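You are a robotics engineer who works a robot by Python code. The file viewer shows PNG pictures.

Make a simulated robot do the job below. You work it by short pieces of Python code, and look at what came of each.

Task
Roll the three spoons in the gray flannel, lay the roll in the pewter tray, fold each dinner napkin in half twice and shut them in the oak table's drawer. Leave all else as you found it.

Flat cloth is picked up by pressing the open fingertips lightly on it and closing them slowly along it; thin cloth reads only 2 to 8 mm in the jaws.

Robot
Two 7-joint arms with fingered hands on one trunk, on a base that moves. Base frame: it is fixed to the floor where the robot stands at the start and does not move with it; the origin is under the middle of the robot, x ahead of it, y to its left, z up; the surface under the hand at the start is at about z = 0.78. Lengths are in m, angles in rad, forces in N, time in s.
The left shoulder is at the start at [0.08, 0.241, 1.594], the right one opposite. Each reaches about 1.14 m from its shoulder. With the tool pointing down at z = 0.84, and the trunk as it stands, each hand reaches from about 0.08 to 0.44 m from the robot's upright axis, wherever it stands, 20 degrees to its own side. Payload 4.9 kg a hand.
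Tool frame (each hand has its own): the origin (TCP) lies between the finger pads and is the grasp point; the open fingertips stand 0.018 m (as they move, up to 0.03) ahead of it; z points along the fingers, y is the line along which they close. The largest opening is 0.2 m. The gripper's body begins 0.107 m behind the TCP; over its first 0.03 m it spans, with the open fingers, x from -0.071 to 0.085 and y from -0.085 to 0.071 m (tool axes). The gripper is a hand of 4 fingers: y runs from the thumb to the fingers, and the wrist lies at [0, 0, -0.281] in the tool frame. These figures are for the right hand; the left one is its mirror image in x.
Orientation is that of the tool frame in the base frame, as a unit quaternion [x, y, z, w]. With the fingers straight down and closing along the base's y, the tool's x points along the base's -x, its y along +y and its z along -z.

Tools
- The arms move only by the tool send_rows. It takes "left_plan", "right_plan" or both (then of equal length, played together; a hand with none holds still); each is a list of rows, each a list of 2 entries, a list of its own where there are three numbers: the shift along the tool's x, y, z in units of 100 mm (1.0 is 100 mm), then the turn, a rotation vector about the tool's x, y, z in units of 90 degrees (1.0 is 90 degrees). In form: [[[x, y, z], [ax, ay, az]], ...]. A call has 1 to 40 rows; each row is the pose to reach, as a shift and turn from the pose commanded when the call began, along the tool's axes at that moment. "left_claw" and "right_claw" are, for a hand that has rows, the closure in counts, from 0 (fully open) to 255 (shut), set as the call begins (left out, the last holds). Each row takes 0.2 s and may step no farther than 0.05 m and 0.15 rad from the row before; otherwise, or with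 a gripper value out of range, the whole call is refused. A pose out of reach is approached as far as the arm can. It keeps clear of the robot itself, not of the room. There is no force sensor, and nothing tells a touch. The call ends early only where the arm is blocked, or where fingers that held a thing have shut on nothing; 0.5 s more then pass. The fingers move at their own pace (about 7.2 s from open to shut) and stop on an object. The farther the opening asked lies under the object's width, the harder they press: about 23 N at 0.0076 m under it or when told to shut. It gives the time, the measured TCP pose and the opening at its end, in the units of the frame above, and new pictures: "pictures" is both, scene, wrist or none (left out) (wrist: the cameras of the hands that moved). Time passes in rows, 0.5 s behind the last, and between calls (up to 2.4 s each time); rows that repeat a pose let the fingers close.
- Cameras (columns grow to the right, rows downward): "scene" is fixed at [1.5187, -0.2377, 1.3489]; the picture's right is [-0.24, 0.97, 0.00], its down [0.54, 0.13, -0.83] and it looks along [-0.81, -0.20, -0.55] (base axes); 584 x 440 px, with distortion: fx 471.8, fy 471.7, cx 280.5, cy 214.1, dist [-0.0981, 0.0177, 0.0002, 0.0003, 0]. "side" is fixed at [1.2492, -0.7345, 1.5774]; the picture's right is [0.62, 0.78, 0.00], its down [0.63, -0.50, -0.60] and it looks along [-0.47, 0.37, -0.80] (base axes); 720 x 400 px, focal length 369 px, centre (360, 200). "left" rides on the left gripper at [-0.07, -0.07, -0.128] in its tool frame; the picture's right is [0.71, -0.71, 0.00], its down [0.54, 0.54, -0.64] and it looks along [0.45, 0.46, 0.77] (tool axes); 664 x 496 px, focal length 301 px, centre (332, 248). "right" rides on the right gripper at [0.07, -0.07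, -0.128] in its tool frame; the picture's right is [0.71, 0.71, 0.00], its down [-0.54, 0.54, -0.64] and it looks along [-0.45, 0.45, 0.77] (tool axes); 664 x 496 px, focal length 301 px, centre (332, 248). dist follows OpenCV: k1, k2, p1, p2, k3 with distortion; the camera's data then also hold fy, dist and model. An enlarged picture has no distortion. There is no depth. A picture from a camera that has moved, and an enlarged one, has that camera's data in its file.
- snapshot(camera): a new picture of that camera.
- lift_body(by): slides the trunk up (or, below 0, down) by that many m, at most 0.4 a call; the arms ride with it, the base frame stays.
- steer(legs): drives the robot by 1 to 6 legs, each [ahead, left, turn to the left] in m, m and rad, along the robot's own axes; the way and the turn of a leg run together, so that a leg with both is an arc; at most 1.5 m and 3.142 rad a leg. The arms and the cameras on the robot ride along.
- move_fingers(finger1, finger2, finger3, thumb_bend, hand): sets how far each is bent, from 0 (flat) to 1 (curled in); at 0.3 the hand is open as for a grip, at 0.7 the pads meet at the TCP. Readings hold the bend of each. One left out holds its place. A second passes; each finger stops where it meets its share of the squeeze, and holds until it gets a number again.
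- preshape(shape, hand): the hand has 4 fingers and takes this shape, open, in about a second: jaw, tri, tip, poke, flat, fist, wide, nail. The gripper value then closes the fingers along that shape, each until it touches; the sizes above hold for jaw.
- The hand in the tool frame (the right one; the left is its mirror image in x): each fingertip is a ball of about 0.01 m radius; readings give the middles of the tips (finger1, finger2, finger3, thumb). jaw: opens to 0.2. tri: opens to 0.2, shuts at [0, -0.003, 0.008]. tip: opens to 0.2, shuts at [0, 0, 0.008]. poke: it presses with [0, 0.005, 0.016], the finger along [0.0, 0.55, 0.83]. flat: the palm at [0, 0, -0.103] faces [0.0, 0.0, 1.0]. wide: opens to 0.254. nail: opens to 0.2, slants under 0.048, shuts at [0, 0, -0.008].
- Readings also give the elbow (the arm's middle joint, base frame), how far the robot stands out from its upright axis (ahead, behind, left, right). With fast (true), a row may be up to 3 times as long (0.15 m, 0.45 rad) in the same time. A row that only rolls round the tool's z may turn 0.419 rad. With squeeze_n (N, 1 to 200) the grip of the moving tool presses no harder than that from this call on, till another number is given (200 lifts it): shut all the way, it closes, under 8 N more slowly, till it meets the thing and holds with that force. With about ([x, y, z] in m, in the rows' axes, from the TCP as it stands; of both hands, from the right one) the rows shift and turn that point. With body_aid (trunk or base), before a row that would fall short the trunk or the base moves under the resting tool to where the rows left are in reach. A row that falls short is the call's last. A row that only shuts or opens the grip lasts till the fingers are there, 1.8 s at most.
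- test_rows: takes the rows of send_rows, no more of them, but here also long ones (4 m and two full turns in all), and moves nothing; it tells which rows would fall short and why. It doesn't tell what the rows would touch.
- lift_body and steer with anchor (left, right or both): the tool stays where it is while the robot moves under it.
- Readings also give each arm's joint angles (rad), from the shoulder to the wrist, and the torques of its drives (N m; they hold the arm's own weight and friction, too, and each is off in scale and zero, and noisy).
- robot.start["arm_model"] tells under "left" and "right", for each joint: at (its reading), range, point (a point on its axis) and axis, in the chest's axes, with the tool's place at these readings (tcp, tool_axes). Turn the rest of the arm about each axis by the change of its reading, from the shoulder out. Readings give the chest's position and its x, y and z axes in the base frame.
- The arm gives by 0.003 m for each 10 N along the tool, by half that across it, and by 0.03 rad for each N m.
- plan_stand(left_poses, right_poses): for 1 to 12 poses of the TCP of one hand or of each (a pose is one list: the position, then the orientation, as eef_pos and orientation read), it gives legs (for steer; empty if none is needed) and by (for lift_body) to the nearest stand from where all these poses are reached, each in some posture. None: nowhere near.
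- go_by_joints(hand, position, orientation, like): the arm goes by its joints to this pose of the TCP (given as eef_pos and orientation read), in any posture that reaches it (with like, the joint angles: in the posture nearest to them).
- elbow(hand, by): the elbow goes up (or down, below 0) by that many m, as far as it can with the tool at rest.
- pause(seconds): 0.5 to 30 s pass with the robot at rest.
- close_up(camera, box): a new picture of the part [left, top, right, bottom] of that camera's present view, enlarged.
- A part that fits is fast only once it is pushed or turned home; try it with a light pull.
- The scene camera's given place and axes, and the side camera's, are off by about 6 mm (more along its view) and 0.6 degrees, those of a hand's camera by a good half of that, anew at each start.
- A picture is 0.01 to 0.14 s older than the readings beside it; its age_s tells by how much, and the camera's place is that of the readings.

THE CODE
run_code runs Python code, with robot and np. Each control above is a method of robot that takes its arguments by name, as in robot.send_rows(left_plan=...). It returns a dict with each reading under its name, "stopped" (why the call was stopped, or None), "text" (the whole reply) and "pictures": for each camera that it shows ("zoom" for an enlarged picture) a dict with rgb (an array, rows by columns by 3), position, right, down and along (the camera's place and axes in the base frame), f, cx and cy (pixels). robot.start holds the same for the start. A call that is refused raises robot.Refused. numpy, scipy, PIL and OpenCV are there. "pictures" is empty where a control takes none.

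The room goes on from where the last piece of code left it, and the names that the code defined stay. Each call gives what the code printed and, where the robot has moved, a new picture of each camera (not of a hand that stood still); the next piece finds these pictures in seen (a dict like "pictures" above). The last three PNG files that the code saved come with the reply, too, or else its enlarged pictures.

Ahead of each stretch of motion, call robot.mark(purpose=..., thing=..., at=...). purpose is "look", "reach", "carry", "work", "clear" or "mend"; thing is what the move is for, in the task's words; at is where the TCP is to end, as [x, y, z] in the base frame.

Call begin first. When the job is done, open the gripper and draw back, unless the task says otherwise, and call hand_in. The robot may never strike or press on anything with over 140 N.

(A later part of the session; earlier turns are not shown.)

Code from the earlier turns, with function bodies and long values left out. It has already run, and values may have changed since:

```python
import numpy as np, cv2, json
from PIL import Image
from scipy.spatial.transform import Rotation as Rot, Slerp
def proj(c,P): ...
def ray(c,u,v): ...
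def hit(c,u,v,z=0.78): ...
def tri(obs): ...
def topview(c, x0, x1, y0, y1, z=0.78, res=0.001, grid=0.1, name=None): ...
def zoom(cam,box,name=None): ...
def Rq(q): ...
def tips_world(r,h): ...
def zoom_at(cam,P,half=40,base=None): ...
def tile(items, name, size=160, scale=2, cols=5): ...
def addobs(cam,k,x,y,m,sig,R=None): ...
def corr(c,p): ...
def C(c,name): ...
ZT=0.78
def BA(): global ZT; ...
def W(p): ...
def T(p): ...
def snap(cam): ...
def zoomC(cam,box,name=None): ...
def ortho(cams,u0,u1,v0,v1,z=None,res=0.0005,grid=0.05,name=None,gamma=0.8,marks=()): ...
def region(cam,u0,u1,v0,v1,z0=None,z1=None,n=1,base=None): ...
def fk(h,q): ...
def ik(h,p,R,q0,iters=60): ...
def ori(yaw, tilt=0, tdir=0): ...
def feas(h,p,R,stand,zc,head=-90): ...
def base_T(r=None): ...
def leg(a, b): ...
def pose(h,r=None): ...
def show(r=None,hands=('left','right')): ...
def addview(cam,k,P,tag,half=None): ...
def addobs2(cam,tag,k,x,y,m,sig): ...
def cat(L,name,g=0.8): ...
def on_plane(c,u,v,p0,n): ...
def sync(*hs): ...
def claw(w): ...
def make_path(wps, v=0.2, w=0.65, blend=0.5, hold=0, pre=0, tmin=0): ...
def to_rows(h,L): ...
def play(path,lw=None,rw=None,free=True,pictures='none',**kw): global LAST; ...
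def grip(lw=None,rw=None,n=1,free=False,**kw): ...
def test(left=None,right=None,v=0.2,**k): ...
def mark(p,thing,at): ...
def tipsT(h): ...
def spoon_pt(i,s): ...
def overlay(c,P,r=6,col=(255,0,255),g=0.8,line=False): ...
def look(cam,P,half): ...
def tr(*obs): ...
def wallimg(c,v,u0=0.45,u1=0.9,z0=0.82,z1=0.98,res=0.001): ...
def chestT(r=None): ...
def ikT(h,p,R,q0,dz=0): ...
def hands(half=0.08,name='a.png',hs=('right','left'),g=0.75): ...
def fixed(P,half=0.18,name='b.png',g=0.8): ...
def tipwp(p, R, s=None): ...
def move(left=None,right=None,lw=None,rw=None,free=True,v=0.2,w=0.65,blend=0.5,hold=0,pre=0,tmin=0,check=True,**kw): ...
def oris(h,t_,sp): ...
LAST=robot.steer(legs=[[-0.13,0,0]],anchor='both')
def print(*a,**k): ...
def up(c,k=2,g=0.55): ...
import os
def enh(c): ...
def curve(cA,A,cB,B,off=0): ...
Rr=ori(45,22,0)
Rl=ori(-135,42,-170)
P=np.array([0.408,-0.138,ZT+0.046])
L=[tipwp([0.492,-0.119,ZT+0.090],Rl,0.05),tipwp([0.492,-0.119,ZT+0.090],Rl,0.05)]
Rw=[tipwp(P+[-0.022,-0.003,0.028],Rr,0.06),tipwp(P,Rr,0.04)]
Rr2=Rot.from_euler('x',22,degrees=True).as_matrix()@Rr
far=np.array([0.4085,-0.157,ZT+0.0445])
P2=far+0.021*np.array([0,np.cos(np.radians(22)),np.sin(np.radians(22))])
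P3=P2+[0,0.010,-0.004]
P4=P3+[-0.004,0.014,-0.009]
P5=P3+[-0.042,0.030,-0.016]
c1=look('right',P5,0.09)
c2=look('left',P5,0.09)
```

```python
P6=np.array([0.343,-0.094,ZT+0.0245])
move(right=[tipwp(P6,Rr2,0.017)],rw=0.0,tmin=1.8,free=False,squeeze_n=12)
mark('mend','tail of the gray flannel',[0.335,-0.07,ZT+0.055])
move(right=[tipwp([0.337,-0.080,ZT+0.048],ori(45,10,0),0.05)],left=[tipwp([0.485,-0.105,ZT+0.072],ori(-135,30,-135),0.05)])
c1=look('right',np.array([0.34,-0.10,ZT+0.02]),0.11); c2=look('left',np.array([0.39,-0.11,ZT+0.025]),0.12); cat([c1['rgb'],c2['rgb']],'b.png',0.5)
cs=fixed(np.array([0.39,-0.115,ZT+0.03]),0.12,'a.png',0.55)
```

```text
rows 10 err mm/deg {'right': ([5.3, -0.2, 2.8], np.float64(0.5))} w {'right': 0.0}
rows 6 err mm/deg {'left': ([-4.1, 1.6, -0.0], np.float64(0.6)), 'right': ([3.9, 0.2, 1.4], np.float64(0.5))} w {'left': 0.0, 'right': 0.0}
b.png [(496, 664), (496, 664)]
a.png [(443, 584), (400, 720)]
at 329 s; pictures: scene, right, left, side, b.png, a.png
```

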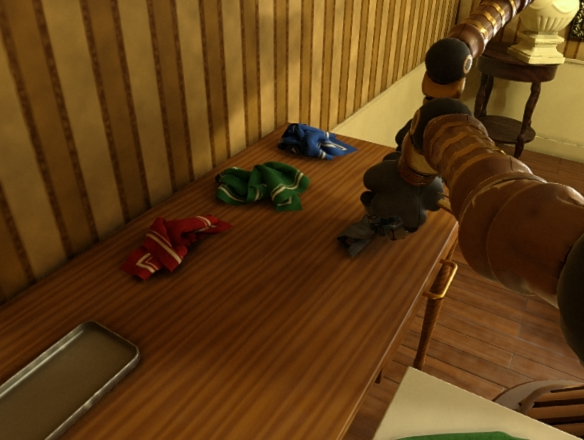

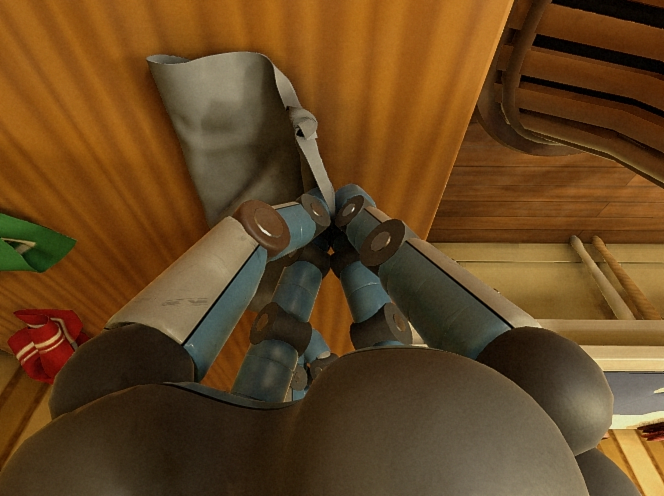

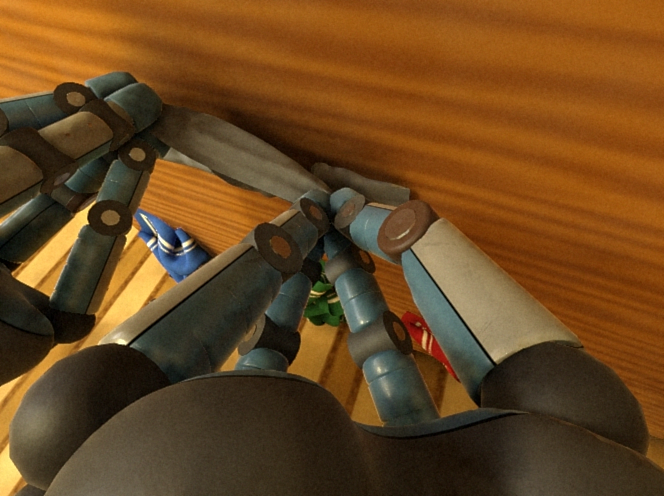

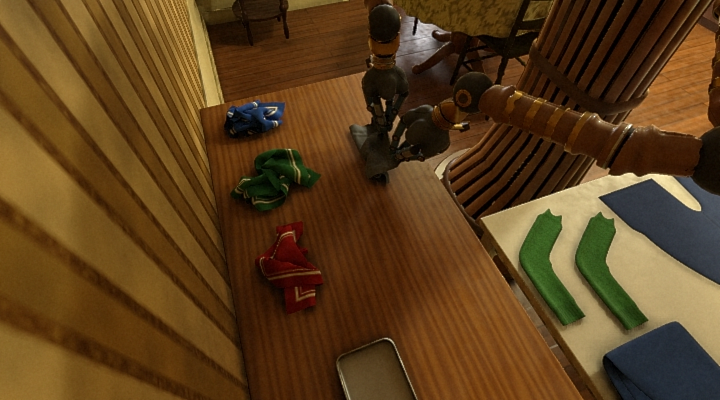

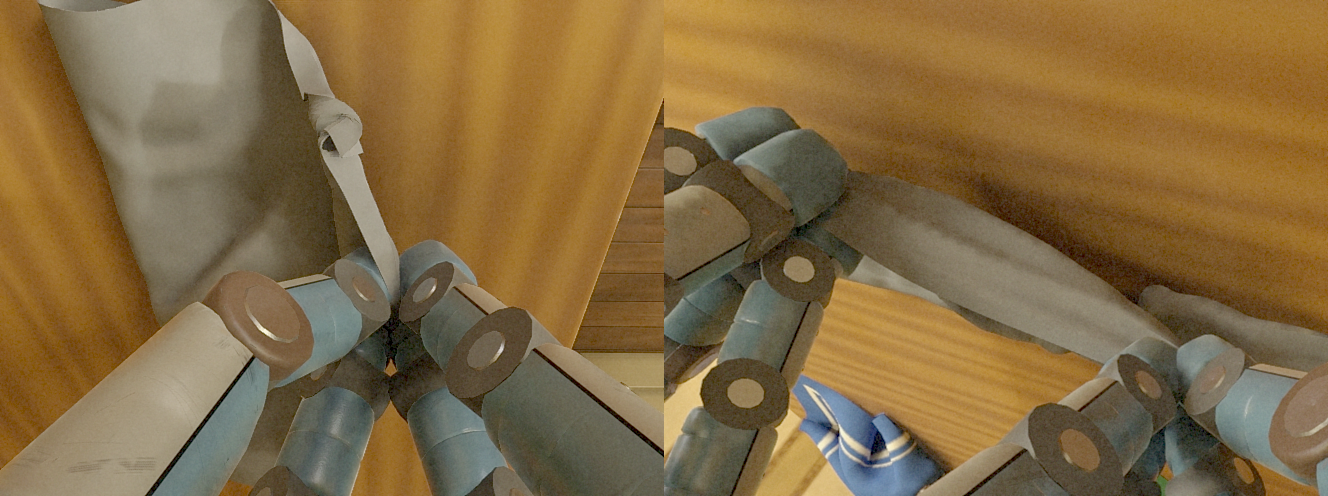

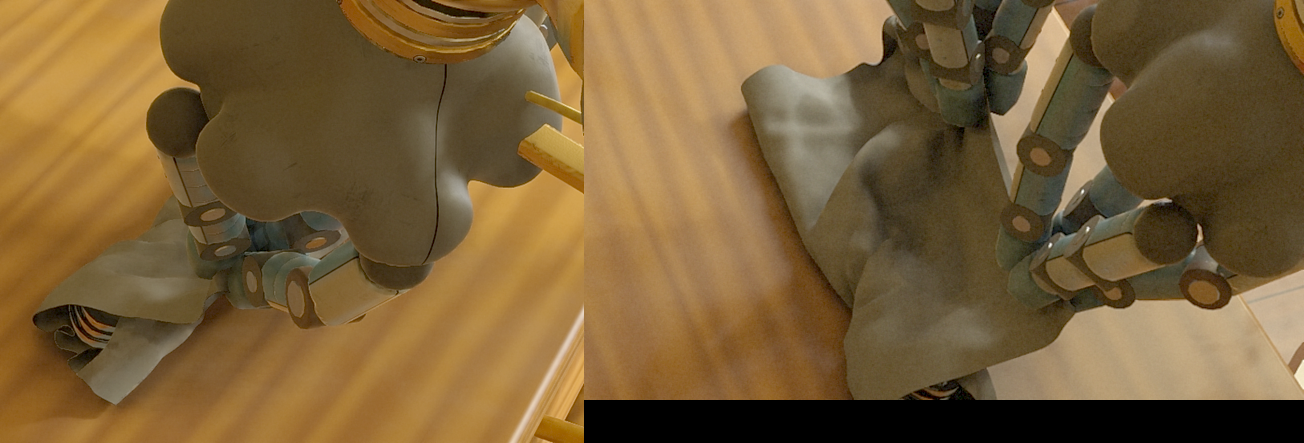

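```python
mark('work','roll the spoons in the gray flannel',[0.35,-0.05,ZT+0.035])
move(right=[tipwp([0.346,-0.066,ZT+0.042],ori(45,30,-55),0.04),tipwp([0.348,-0.054,ZT+0.028],ori(45,48,-66),0.04)],
     left=[tipwp([0.480,-0.096,ZT+0.052],ori(-135,40,-120),0.04),tipwp([0.478,-0.088,ZT+0.028],ori(-135,48,-114),0.04)])
c1=look('right',np.array([0.34,-0.10,ZT+0.02]),0.12); c2=look('left',np.array([0.39,-0.11,ZT+0.025]),0.12); cat([c1['rgb'],c2['rgb']],'b.png',0.5)
cs=fixed(np.array([0.39,-0.115,ZT+0.03]),0.12,'a.png',0.55)
```

```text
rows 10 err mm/deg {'left': ([0.3, 0.5, 0.5], np.float64(0.2)), 'right': ([-2.9, -0.3, -1.4], np.float64(0.6))} w {'left': 0.0, 'right': 0.0}
b.png [(496, 664), (496, 664)]
a.png [(443, 584), (400, 720)]
at 333 s; pictures: scene, right, left, side, b.png, a.png
```

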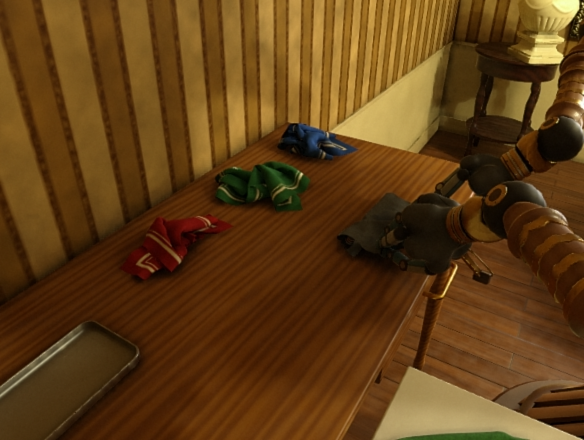

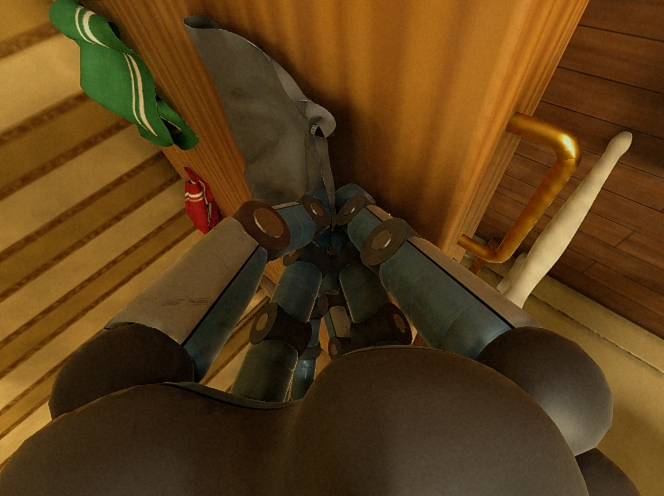

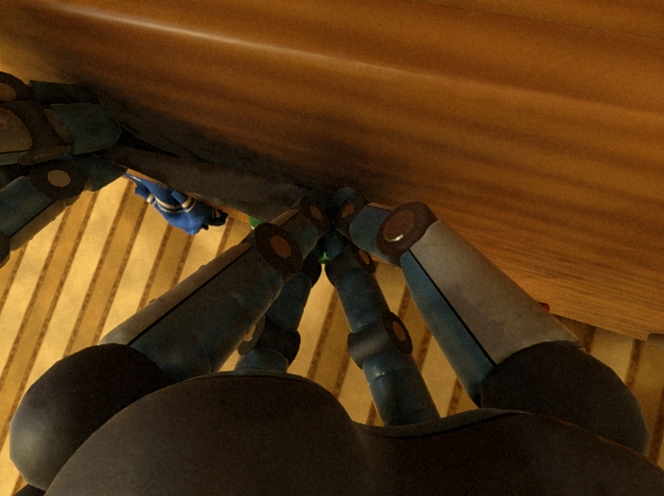

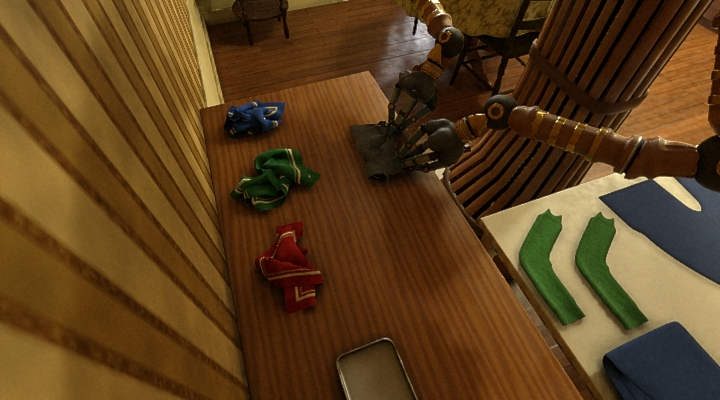

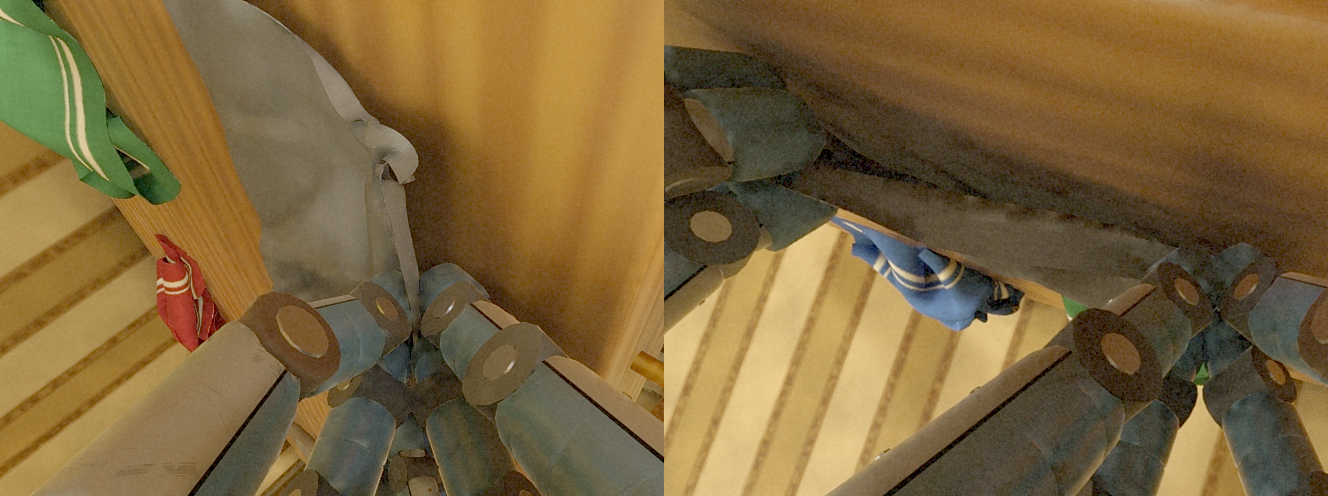

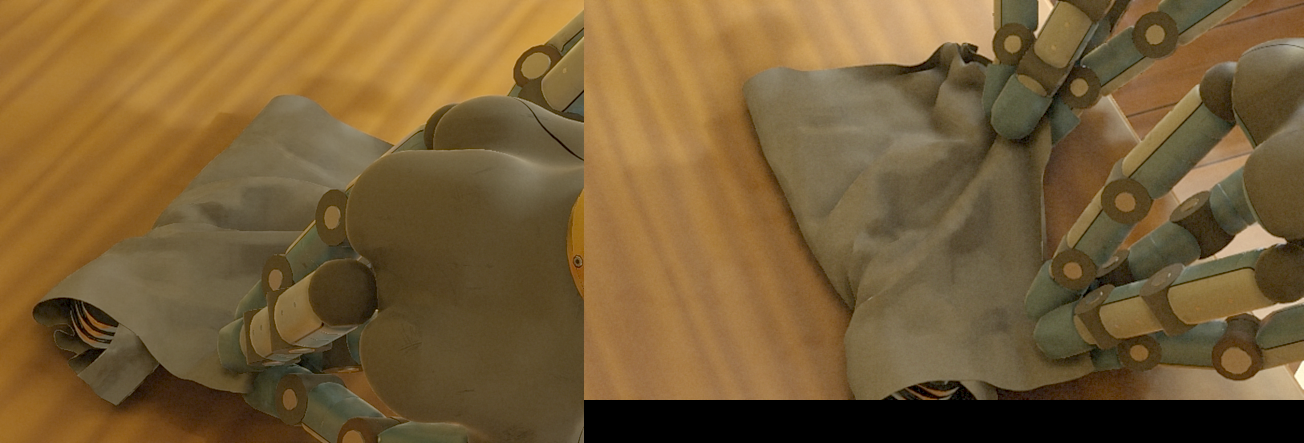

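```python
mark('clear','gray flannel',[0.46,-0.08,ZT+0.08])
move(right=[tipwp([0.347,-0.051,ZT+0.027],None if False else pose('right')[1])],left=[tipwp([0.478,-0.086,ZT+0.027],pose('left')[1])],lw=0.02,rw=0.02,tmin=0.6,blend=0.2)
move(right=[tipwp([0.340,-0.028,ZT+0.036],ori(45,48,-66),0.05),tipwp([0.31,-0.03,ZT+0.075],ori(45,35,-66),0.08),tipwp([0.19,-0.06,ZT+0.13],ori(45,15,-30),0.14)],
     left=[tipwp([0.484,-0.064,ZT+0.036],ori(-135,48,-114),0.05),tipwp([0.475,-0.07,ZT+0.08],ori(-135,30,-114),0.08),([0.405,-0.145,ZT+0.095],ori(-138),0.12)],lw=0.08,rw=0.05)
c1=look('right',np.array([0.36,-0.12,ZT+0.02]),0.14); c2=look('left',np.array([0.39,-0.12,ZT+0.02]),0.15); cat([c1['rgb'],c2['rgb']],'b.png',0.5)
cs=fixed(np.array([0.39,-0.125,ZT+0.02]),0.12,'a.png',0.55)
ims=[]
for c in cs+[c1,c2]:
    ortho([c],0.23,0.55,-0.21,-0.02,z=ZT+0.015,res=0.0005,grid=0.02,name='t.png',gamma=0.55); ims.append(np.array(Image.open('t.png')))
os.remove('t.png')
Image.fromarray(np.vstack([np.hstack(ims[:2]),np.hstack(ims[2:])])).save('c.png')
```

```text
rows 3 err mm/deg {'left': ([3.6, -2.0, -0.5], np.float64(0.6)), 'right': ([-1.2, 0.6, 0.2], np.float64(0.3))} w {'left': 0.0189, 'right': 0.0192}
rows 14 err mm/deg {'left': ([-0.1, 0.5, 0.0], np.float64(0.1)), 'right': ([-0.7, 0.3, -0.2], np.float64(0.2))} w {'left': 0.0797, 'right': 0.0493}
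b.png [(496, 664), (496, 664)]
a.png [(443, 584), (400, 720)]
at 339 s; pictures: scene, right, left, side, b.png, a.png, c.png
```

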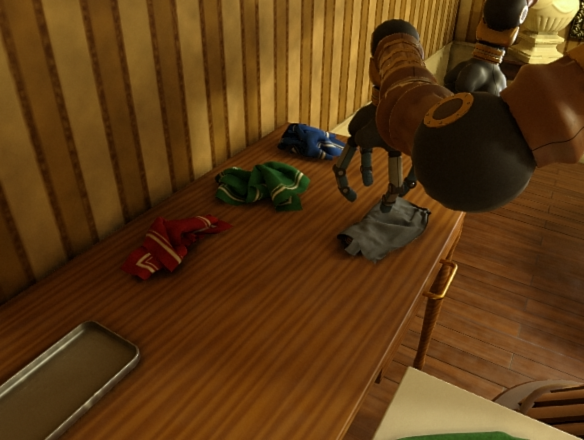

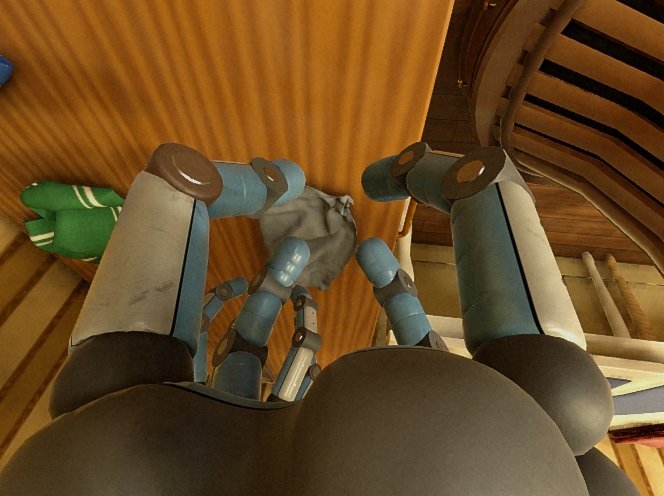

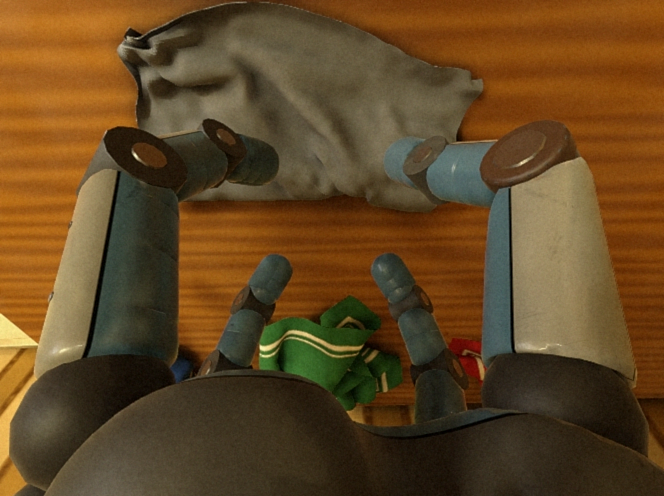

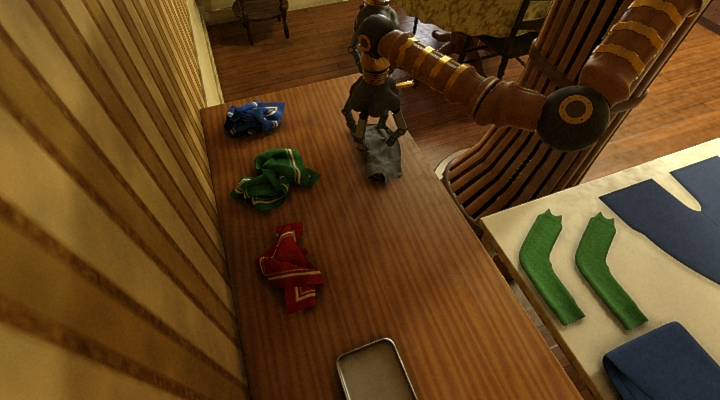

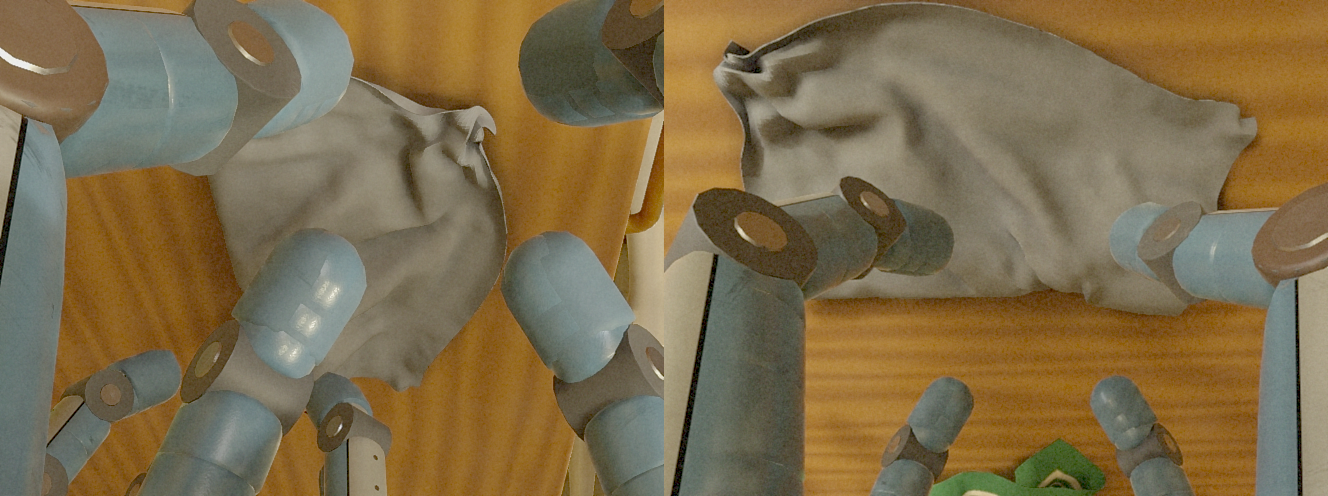

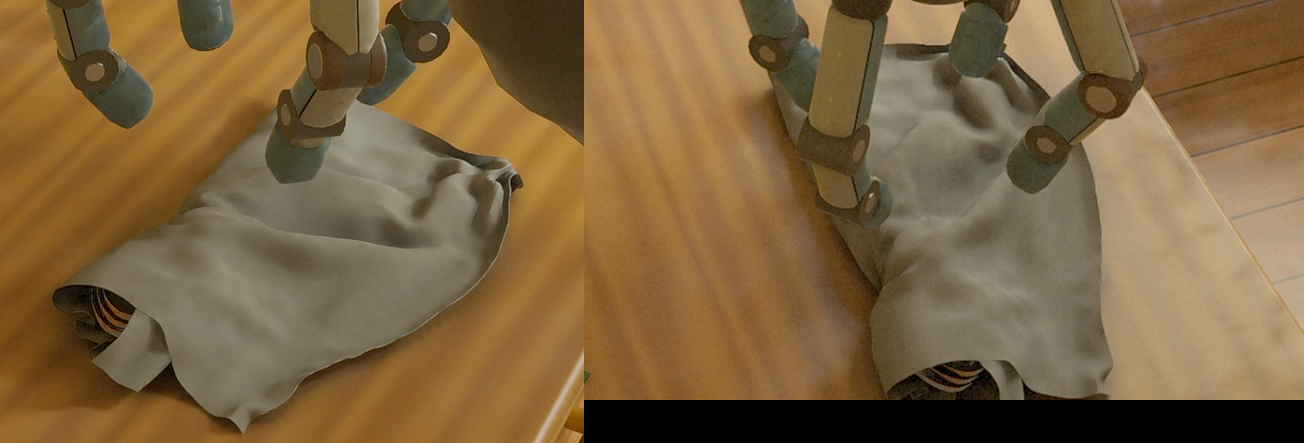

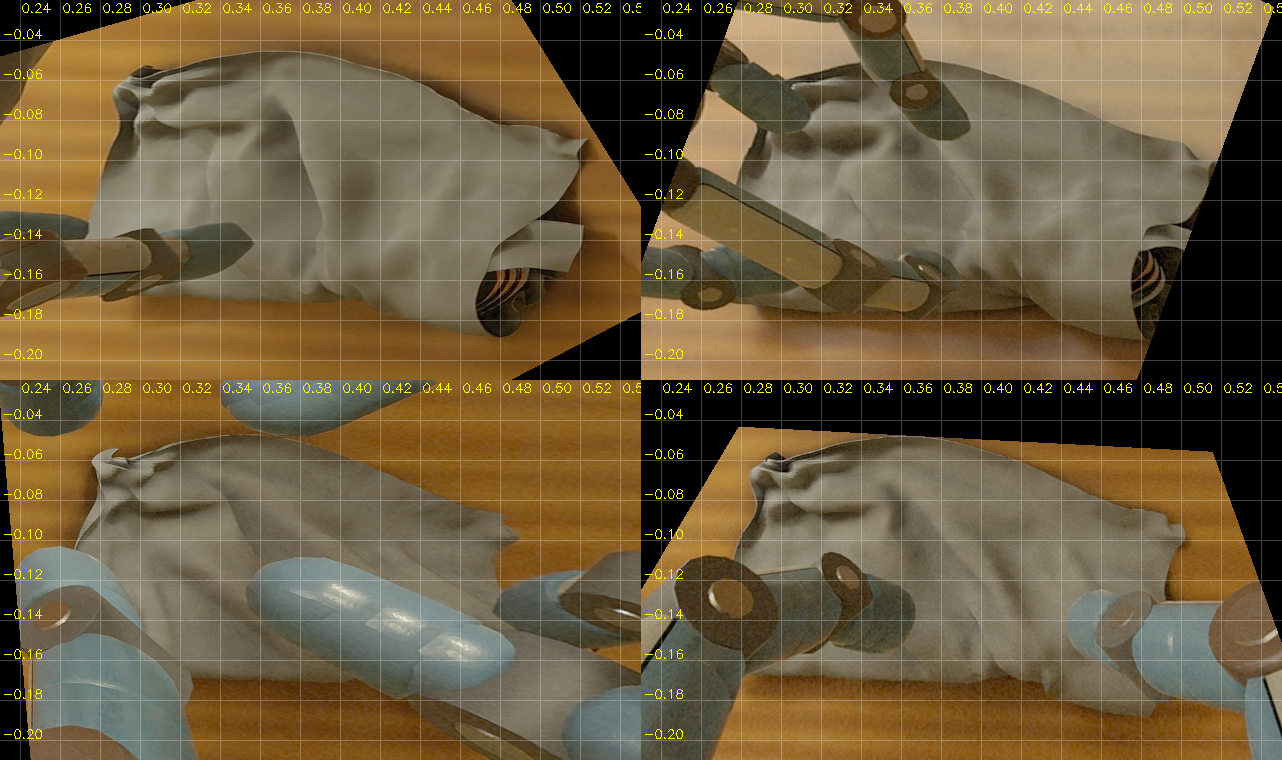

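```python
Rg=ori(-138)
mark('reach','the roll (spoons in the gray flannel)',[0.411,-0.157,ZT+0.0235])
move(left=[([0.397,-0.154,ZT+0.05],Rg,0.08),([0.397,-0.154,ZT+0.0235],Rg,0.05)],lw=0.085,free=False)
move(left=[([0.400,-0.155,ZT+0.0235],Rg,0.002),([0.411,-0.157,ZT+0.0235],Rg,0.008)],lw=0.0,free=False,tmin=3.4,squeeze_n=12)
print(tipsT('left')-[0,0,ZT])
c1=look('right',np.array([0.36,-0.12,ZT+0.02]),0.14); c2=look('left',np.array([0.39,-0.12,ZT+0.02]),0.15); cat([c1['rgb'],c2['rgb']],'b.png',0.5)
cs=fixed(np.array([0.41,-0.135,ZT+0.02]),0.11,'a.png',0.55)
```

```text
rows 9 err mm/deg {'left': ([-0.0, -0.3, 0.0], np.float64(0.2))} w {'left': 0.084}
rows 18 err mm/deg {'left': ([-0.2, 0.1, -0.3], np.float64(0.2))} w {'left': 0.0059}
[[ 0.40270603 -0.14506454  0.01286792]
 [ 0.3998866  -0.17153452  0.01512861]
 [ 0.41847056 -0.16961595  0.01435033]
 [ 0.4209817  -0.14758663  0.01380007]]
b.png [(496, 664), (496, 664)]
a.png [(443, 584), (400, 720)]
at 348 s; pictures: scene, left, side, b.png, a.png
```

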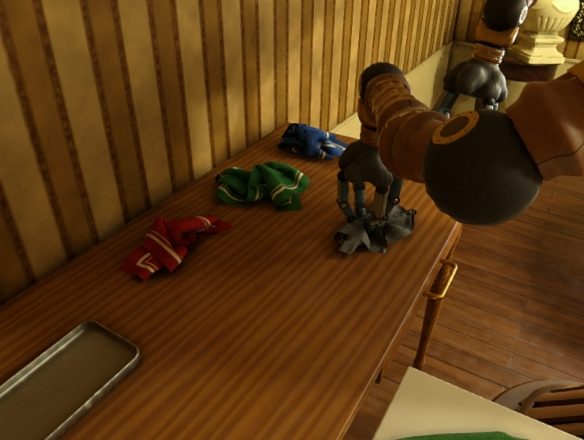

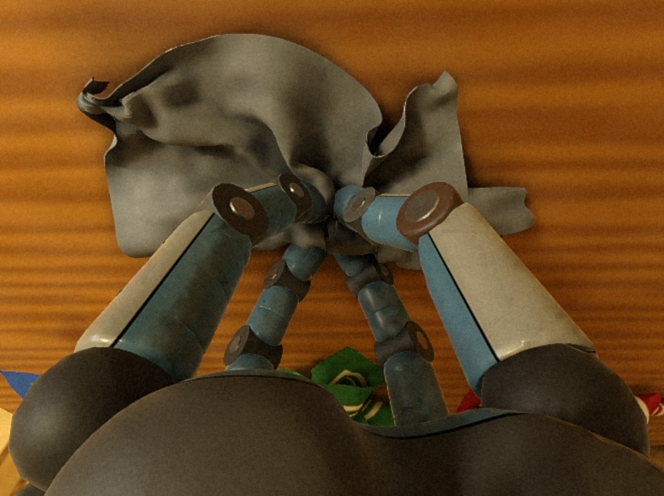

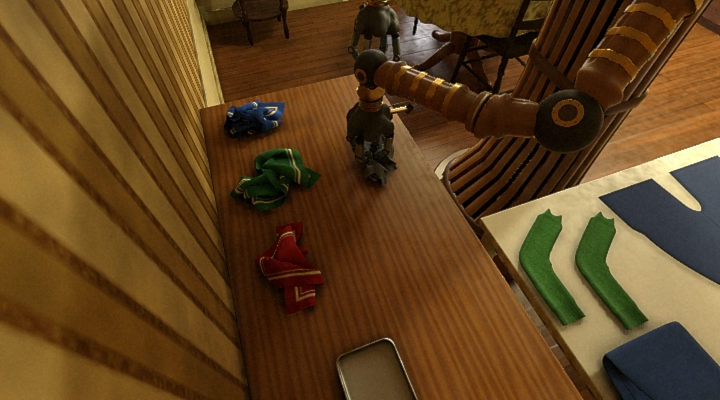

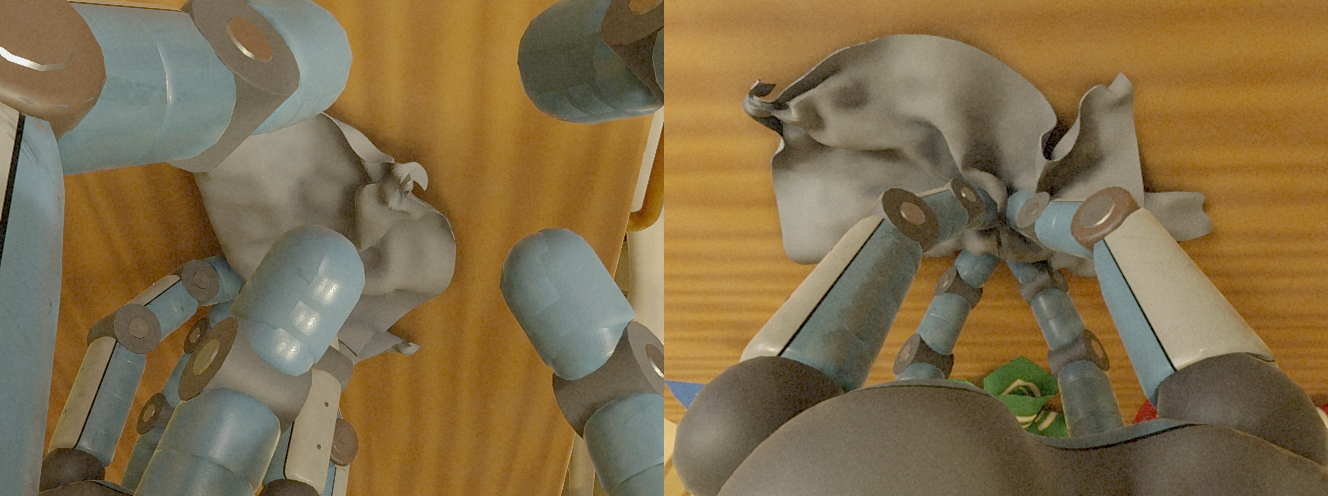

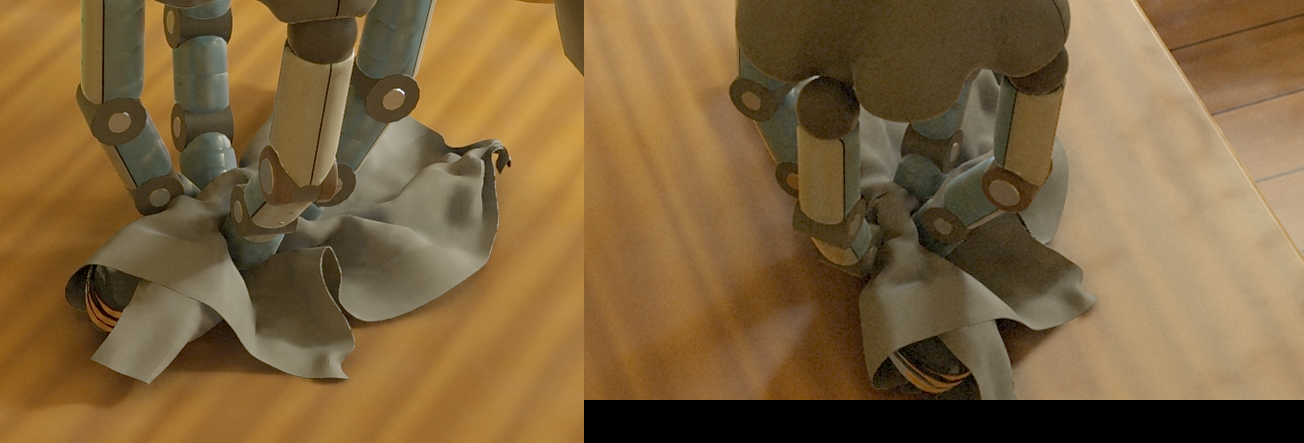

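```python
mark('carry','the roll (spoons in the gray flannel)',[0.42,-0.15,ZT+0.12])
move(left=[([0.411,-0.157,ZT+0.06],Rg,0.05),tipwp([0.415,-0.16,ZT+0.105],ori(-138,25,-93),0.06)])
c1=look('right',np.array([0.38,-0.15,ZT+0.08]),0.14); c2=look('left',np.array([0.40,-0.15,ZT+0.08]),0.15); cat([c1['rgb'],c2['rgb']],'b.png',0.5)
cs=fixed(np.array([0.41,-0.15,ZT+0.08]),0.12,'a.png',0.55)
```

```text
rows 11 err mm/deg {'left': ([0.9, 0.2, -0.0], np.float64(0.0))} w {'left': 0.0062}
b.png [(496, 664), (496, 664)]
a.png [(443, 584), (400, 720)]
at 352 s; pictures: scene, left, side, b.png, a.png
```

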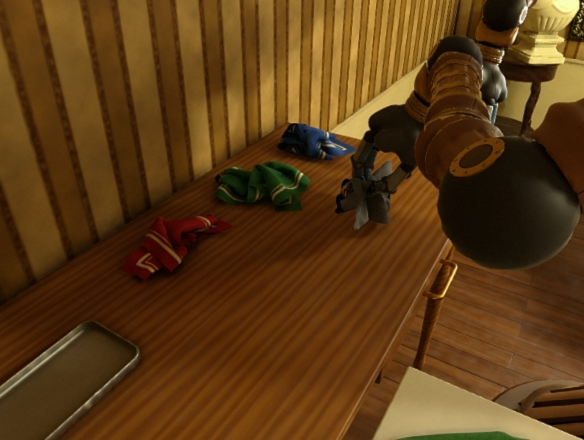

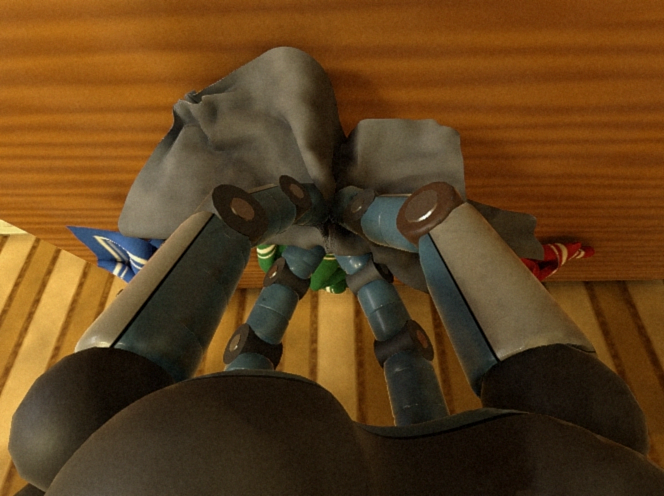

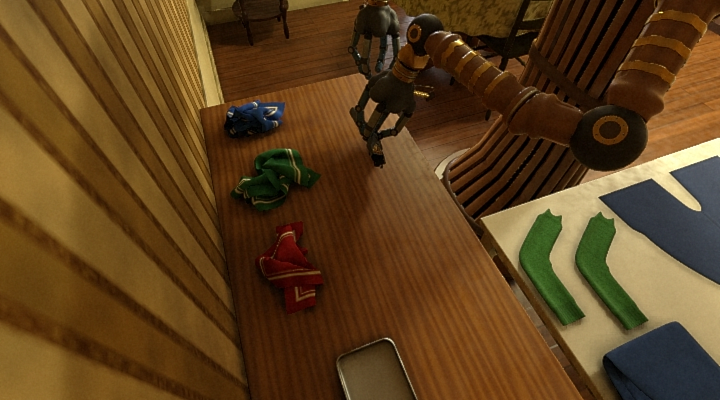

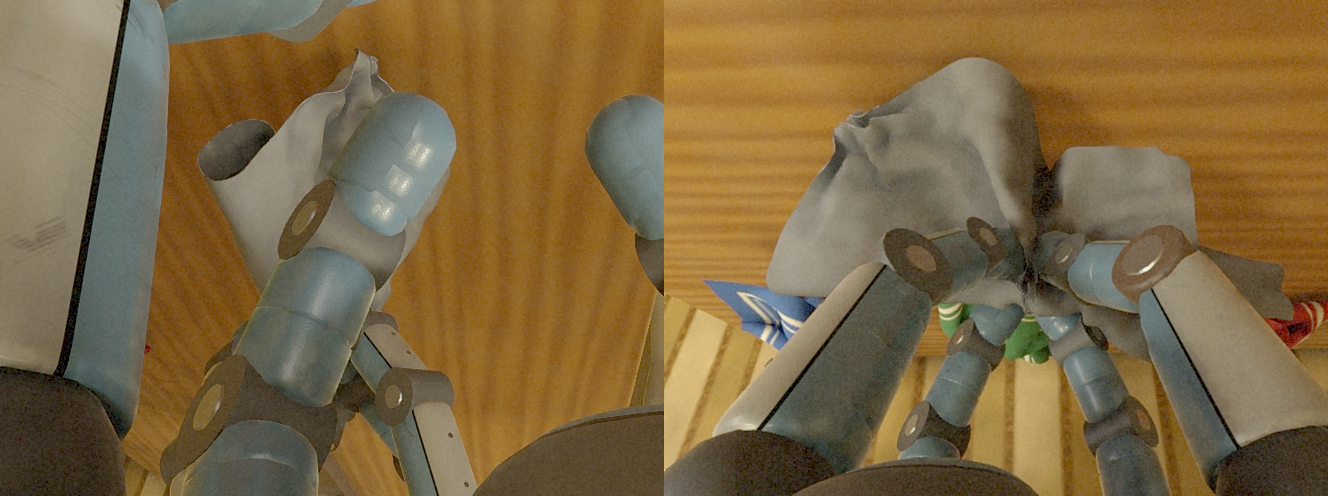

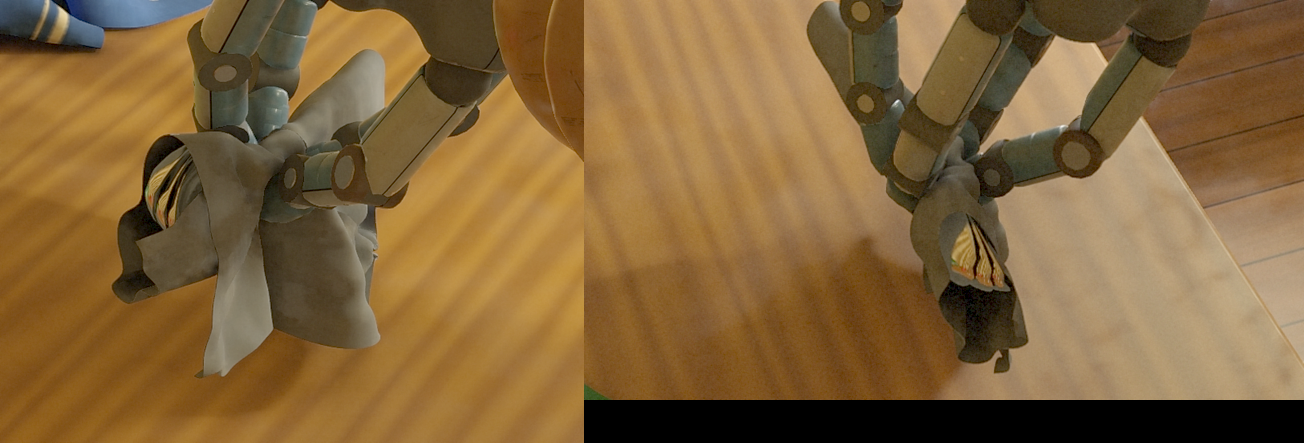

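```python
print({k:v for k,v in LAST.items() if 'stand' in k or 'trunk' in k})
print(LAST['text'])
a=snap('scene'); b=snap('side')
ims=[]
for c in (a,b):
    ortho([c],0.82,1.26,-0.50,-0.22,z=ZT+0.015,res=0.0007,grid=0.02,name='t.png',gamma=0.7); ims.append(np.array(Image.open('t.png')))
os.remove('t.png'); Image.fromarray(np.hstack(ims)).save('c.png')
for dv in (0,0.125):
  for lean in (55,25,0):
    p,R=tipwp([1.06,-0.365+dv,ZT+0.025],ori(-135,lean,-90))
    r=robot.test_rows(left_plan=to_rows('left',[(p,R)])); print(dv,lean,r['text'].split('\n')[0][:300])
```

```text
{'trunk travel left (down, up)': [-0.441, 0.399], 'stands out': [0.67, 0.3, 0.53, 0.67]}
time: 350.9
left_eef_pos: [0.6979, -0.2593, 0.8914]
left_orientation: [0.817, -0.535, 0.044, 0.212]
left_gripper_width: 0.0062
left_shape: jaw
left_bend: [0.68, 0.68, 0.69, 0.69]
left_fingertips: [[-0.0144, -0.0012, 0.0084], [0.0016, 0.0165, 0.0072], [0.0127, 0.0021, 0.0089], [0.0002, -0.0131, 0.0097]]
left_joint angles: [0.757, 0.915, -1.805, 1.983, 0.466, -1.501, 0.454]
left_joint torques: [-1.42, 21.8, 12.74, 7.4, -0.85, 0.24, -0.11]
left_elbow: [1.158, -0.131, 1.143]
right_eef_pos: [0.5119, -0.0948, 0.9159]
right_orientation: [0.522, 0.843, -0.039, 0.126]
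right_gripper_width: 0.0493
right_shape: jaw
right_bend: [0.6, 0.6, 0.6, 0.6]
right_fingertips: [[0.0351, -0.0005, 0.0082], [0.0005, 0.0338, 0.0087], [-0.0332, 0.0004, 0.0093], [-0.0002, -0.0349, 0.008]]
right_joint angles: [0.941, 1.517, -2.143, 2.159, 1.086, -0.883, -0.995]
right_joint torques: [1.17, 33.71, 13.52, 2.23, -0.09, 0.61, -0.11]
right_elbow: [0.181, 0.201, 1.377]
left joints allow a turn about the tool's z of: [4.363, -3.316]
trunk travel left (down, up): [-0.441, 0.399]
robot x, y, heading: [0.8519, 0.3579, -1.909]
stands out: [0.67, 0.3, 0.53, 0.67]
chest position: [0.8484, 0.3534, 1.4233]
chest axes: [[-0.33, -0.944, -0.0043], [0.944, -0.33, 0.0007], [-0.002, -0.0038, 1.0]]
0 55 every row is in reach
0 25 every row is in reach
0 0 left hand would fall short: row 1 (row 1: the arm is stretched; short by 0.093 m and 0.07 rad; no clear posture reaches the last pose from here; it does with the base 0.1 m ahead and 0.0 to the left and the trunk moved by -0.3; with body_aid the robot looks for a place from which the rows are in rea
0.125 55 every row is in reach
0.125 25 every row is in reach
0.125 0 every row is in reach
at 352 s; pictures: scene, side, c.png
```

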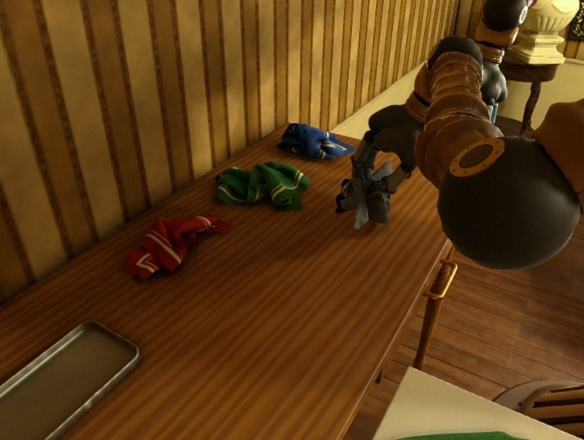

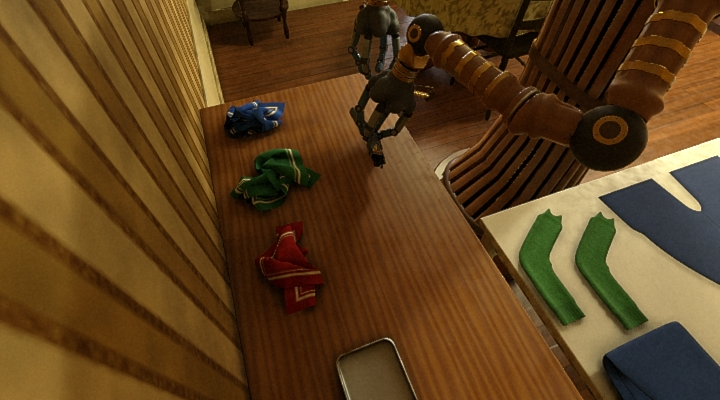

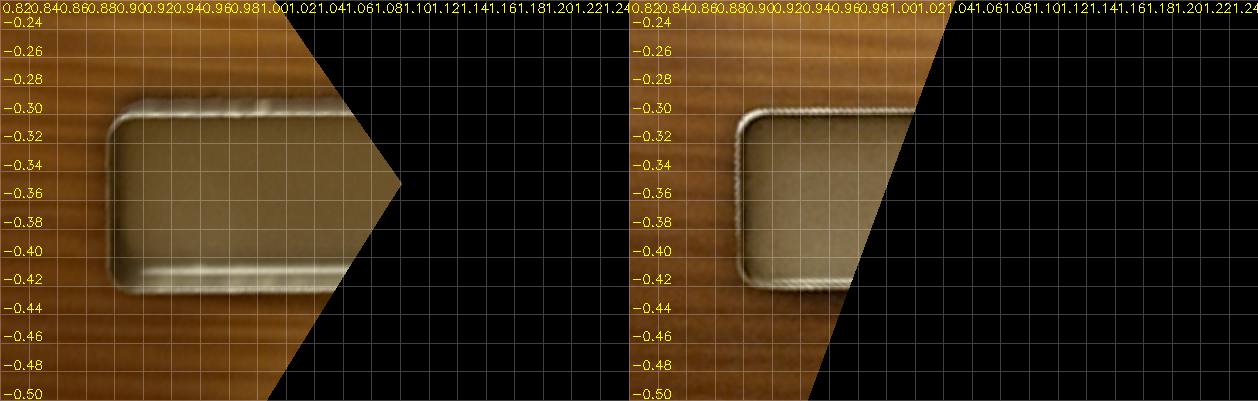

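```python
mark('carry','the roll (spoons in the gray flannel)',[1.03,-0.30,ZT+0.15])
move(left=[tipwp([0.55,-0.165,ZT+0.14],ori(-137,27,-92),0.16),tipwp([1.0,-0.175,ZT+0.15],ori(-135,30,-90),0.2)])
b=base_T(); LAST=robot.steer(legs=[leg(b,(0.368,0.355,-np.pi/2))]); sync(); show(); print(LAST['text'].split('\n')[0])
c=snap('left'); cat([c['rgb']],'b.png',0.7)
ortho([c],0.82,1.30,-0.50,-0.22,z=ZT+0.016,res=0.0005,grid=0.02,name='c.png',gamma=0.7)
```

```text
rows 19 err mm/deg {'left': ([-0.9, 0.0, -0.7], np.float64(0.2))} w {'left': 0.0062}
t 362.1 stopped None base [ 0.366  0.357 -1.571] chest z 1.4235
left [ 1.0098 -0.2851  0.9352] y [-0.7  -0.62  0.36] z [ 0.01 -0.5  -0.87] w 0.0059 jaw q [ 1.6   1.36 -1.92  1.72  1.14 -0.76 -0.48] elb [1.04 0.25 1.32]
right [ 0.1981 -0.1852  0.9159] y [0.69 0.72 0.06] z [ 0.22 -0.13 -0.97] w 0.0493 jaw q [ 0.94  1.52 -2.14  2.15  1.09 -0.88 -1.  ] elb [-0.21 -0.02  1.38]
time: 362.1
b.png [(496, 664)]
at 362 s; pictures: scene, right, left, side, b.png, c.png
```

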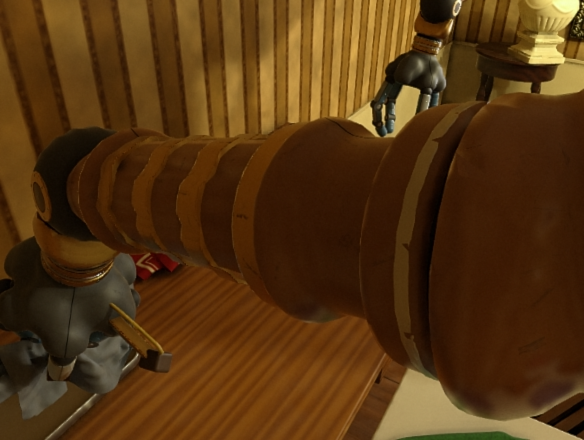

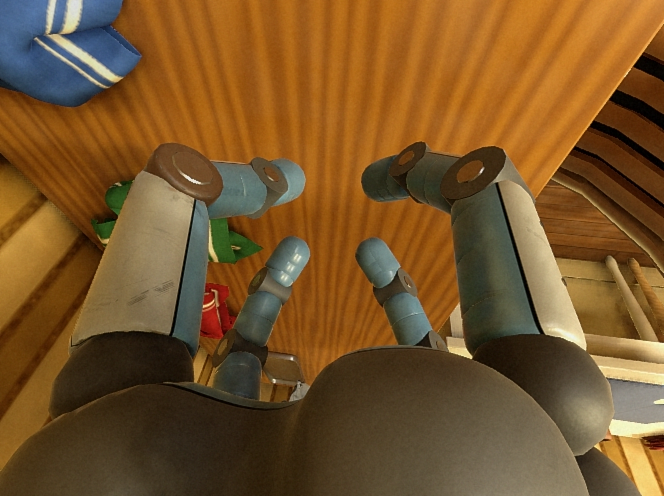

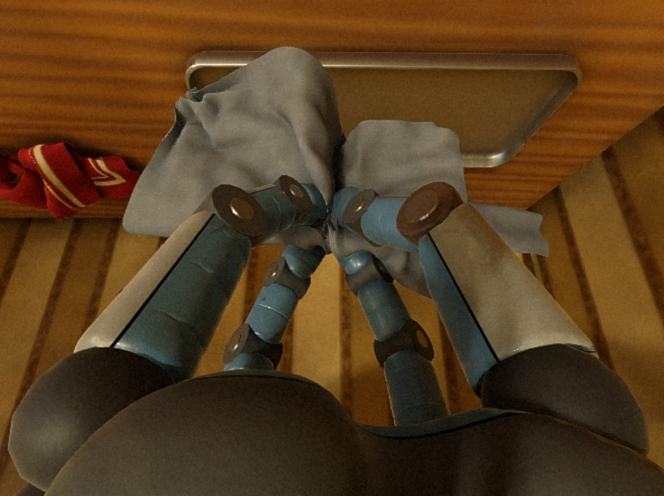

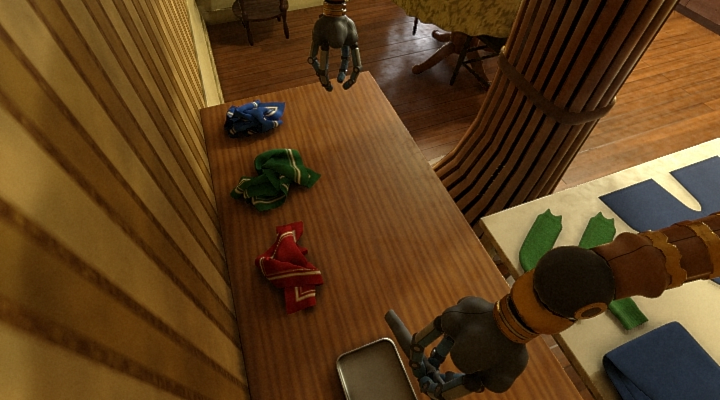

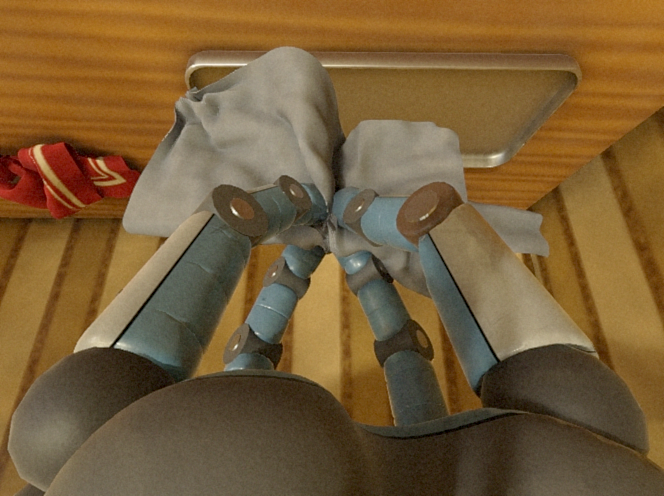

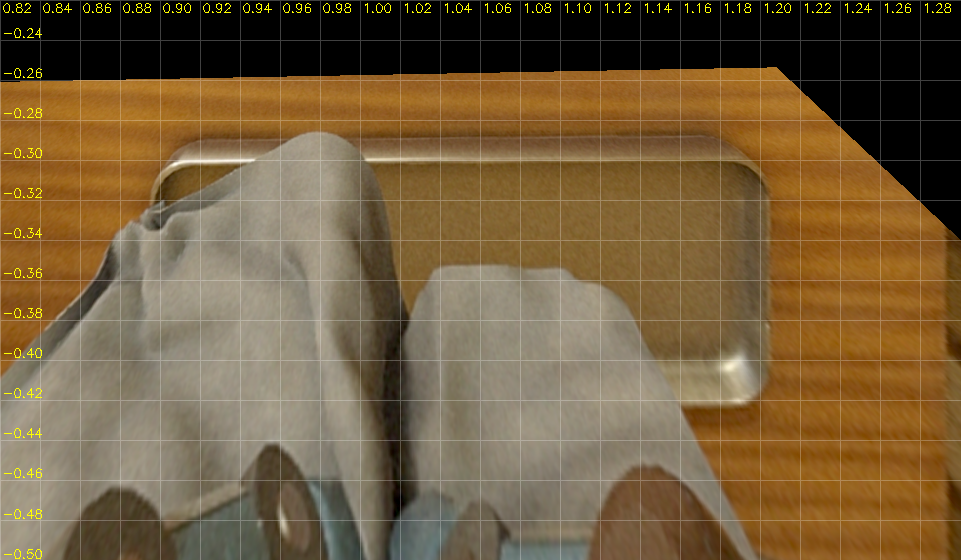

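```python
mark('carry','the roll (into the pewter tray)',[1.065,-0.345,ZT+0.03])
move(left=[tipwp([1.062,-0.405,ZT+0.125],ori(-135,45,-90),0.12),tipwp([1.064,-0.420,ZT+0.088],ori(-135,48,-90),0.07),tipwp([1.064,-0.385,ZT+0.066],ori(-135,45,-90),0.05)])
c2=look('left',np.array([1.05,-0.37,ZT+0.03]),0.17); cat([c2['rgb']],'b.png',0.55)
cs=fixed(np.array([1.0,-0.37,ZT+0.04]),0.11,'a.png',0.55)
```

```text
rows 15 err mm/deg {'left': ([-0.2, 0.7, 0.5], np.float64(0.2))} w {'left': 0.0059}
b.png [(496, 664)]
a.png [(443, 584), (400, 720)]
at 366 s; pictures: scene, left, side, b.png, a.png
```

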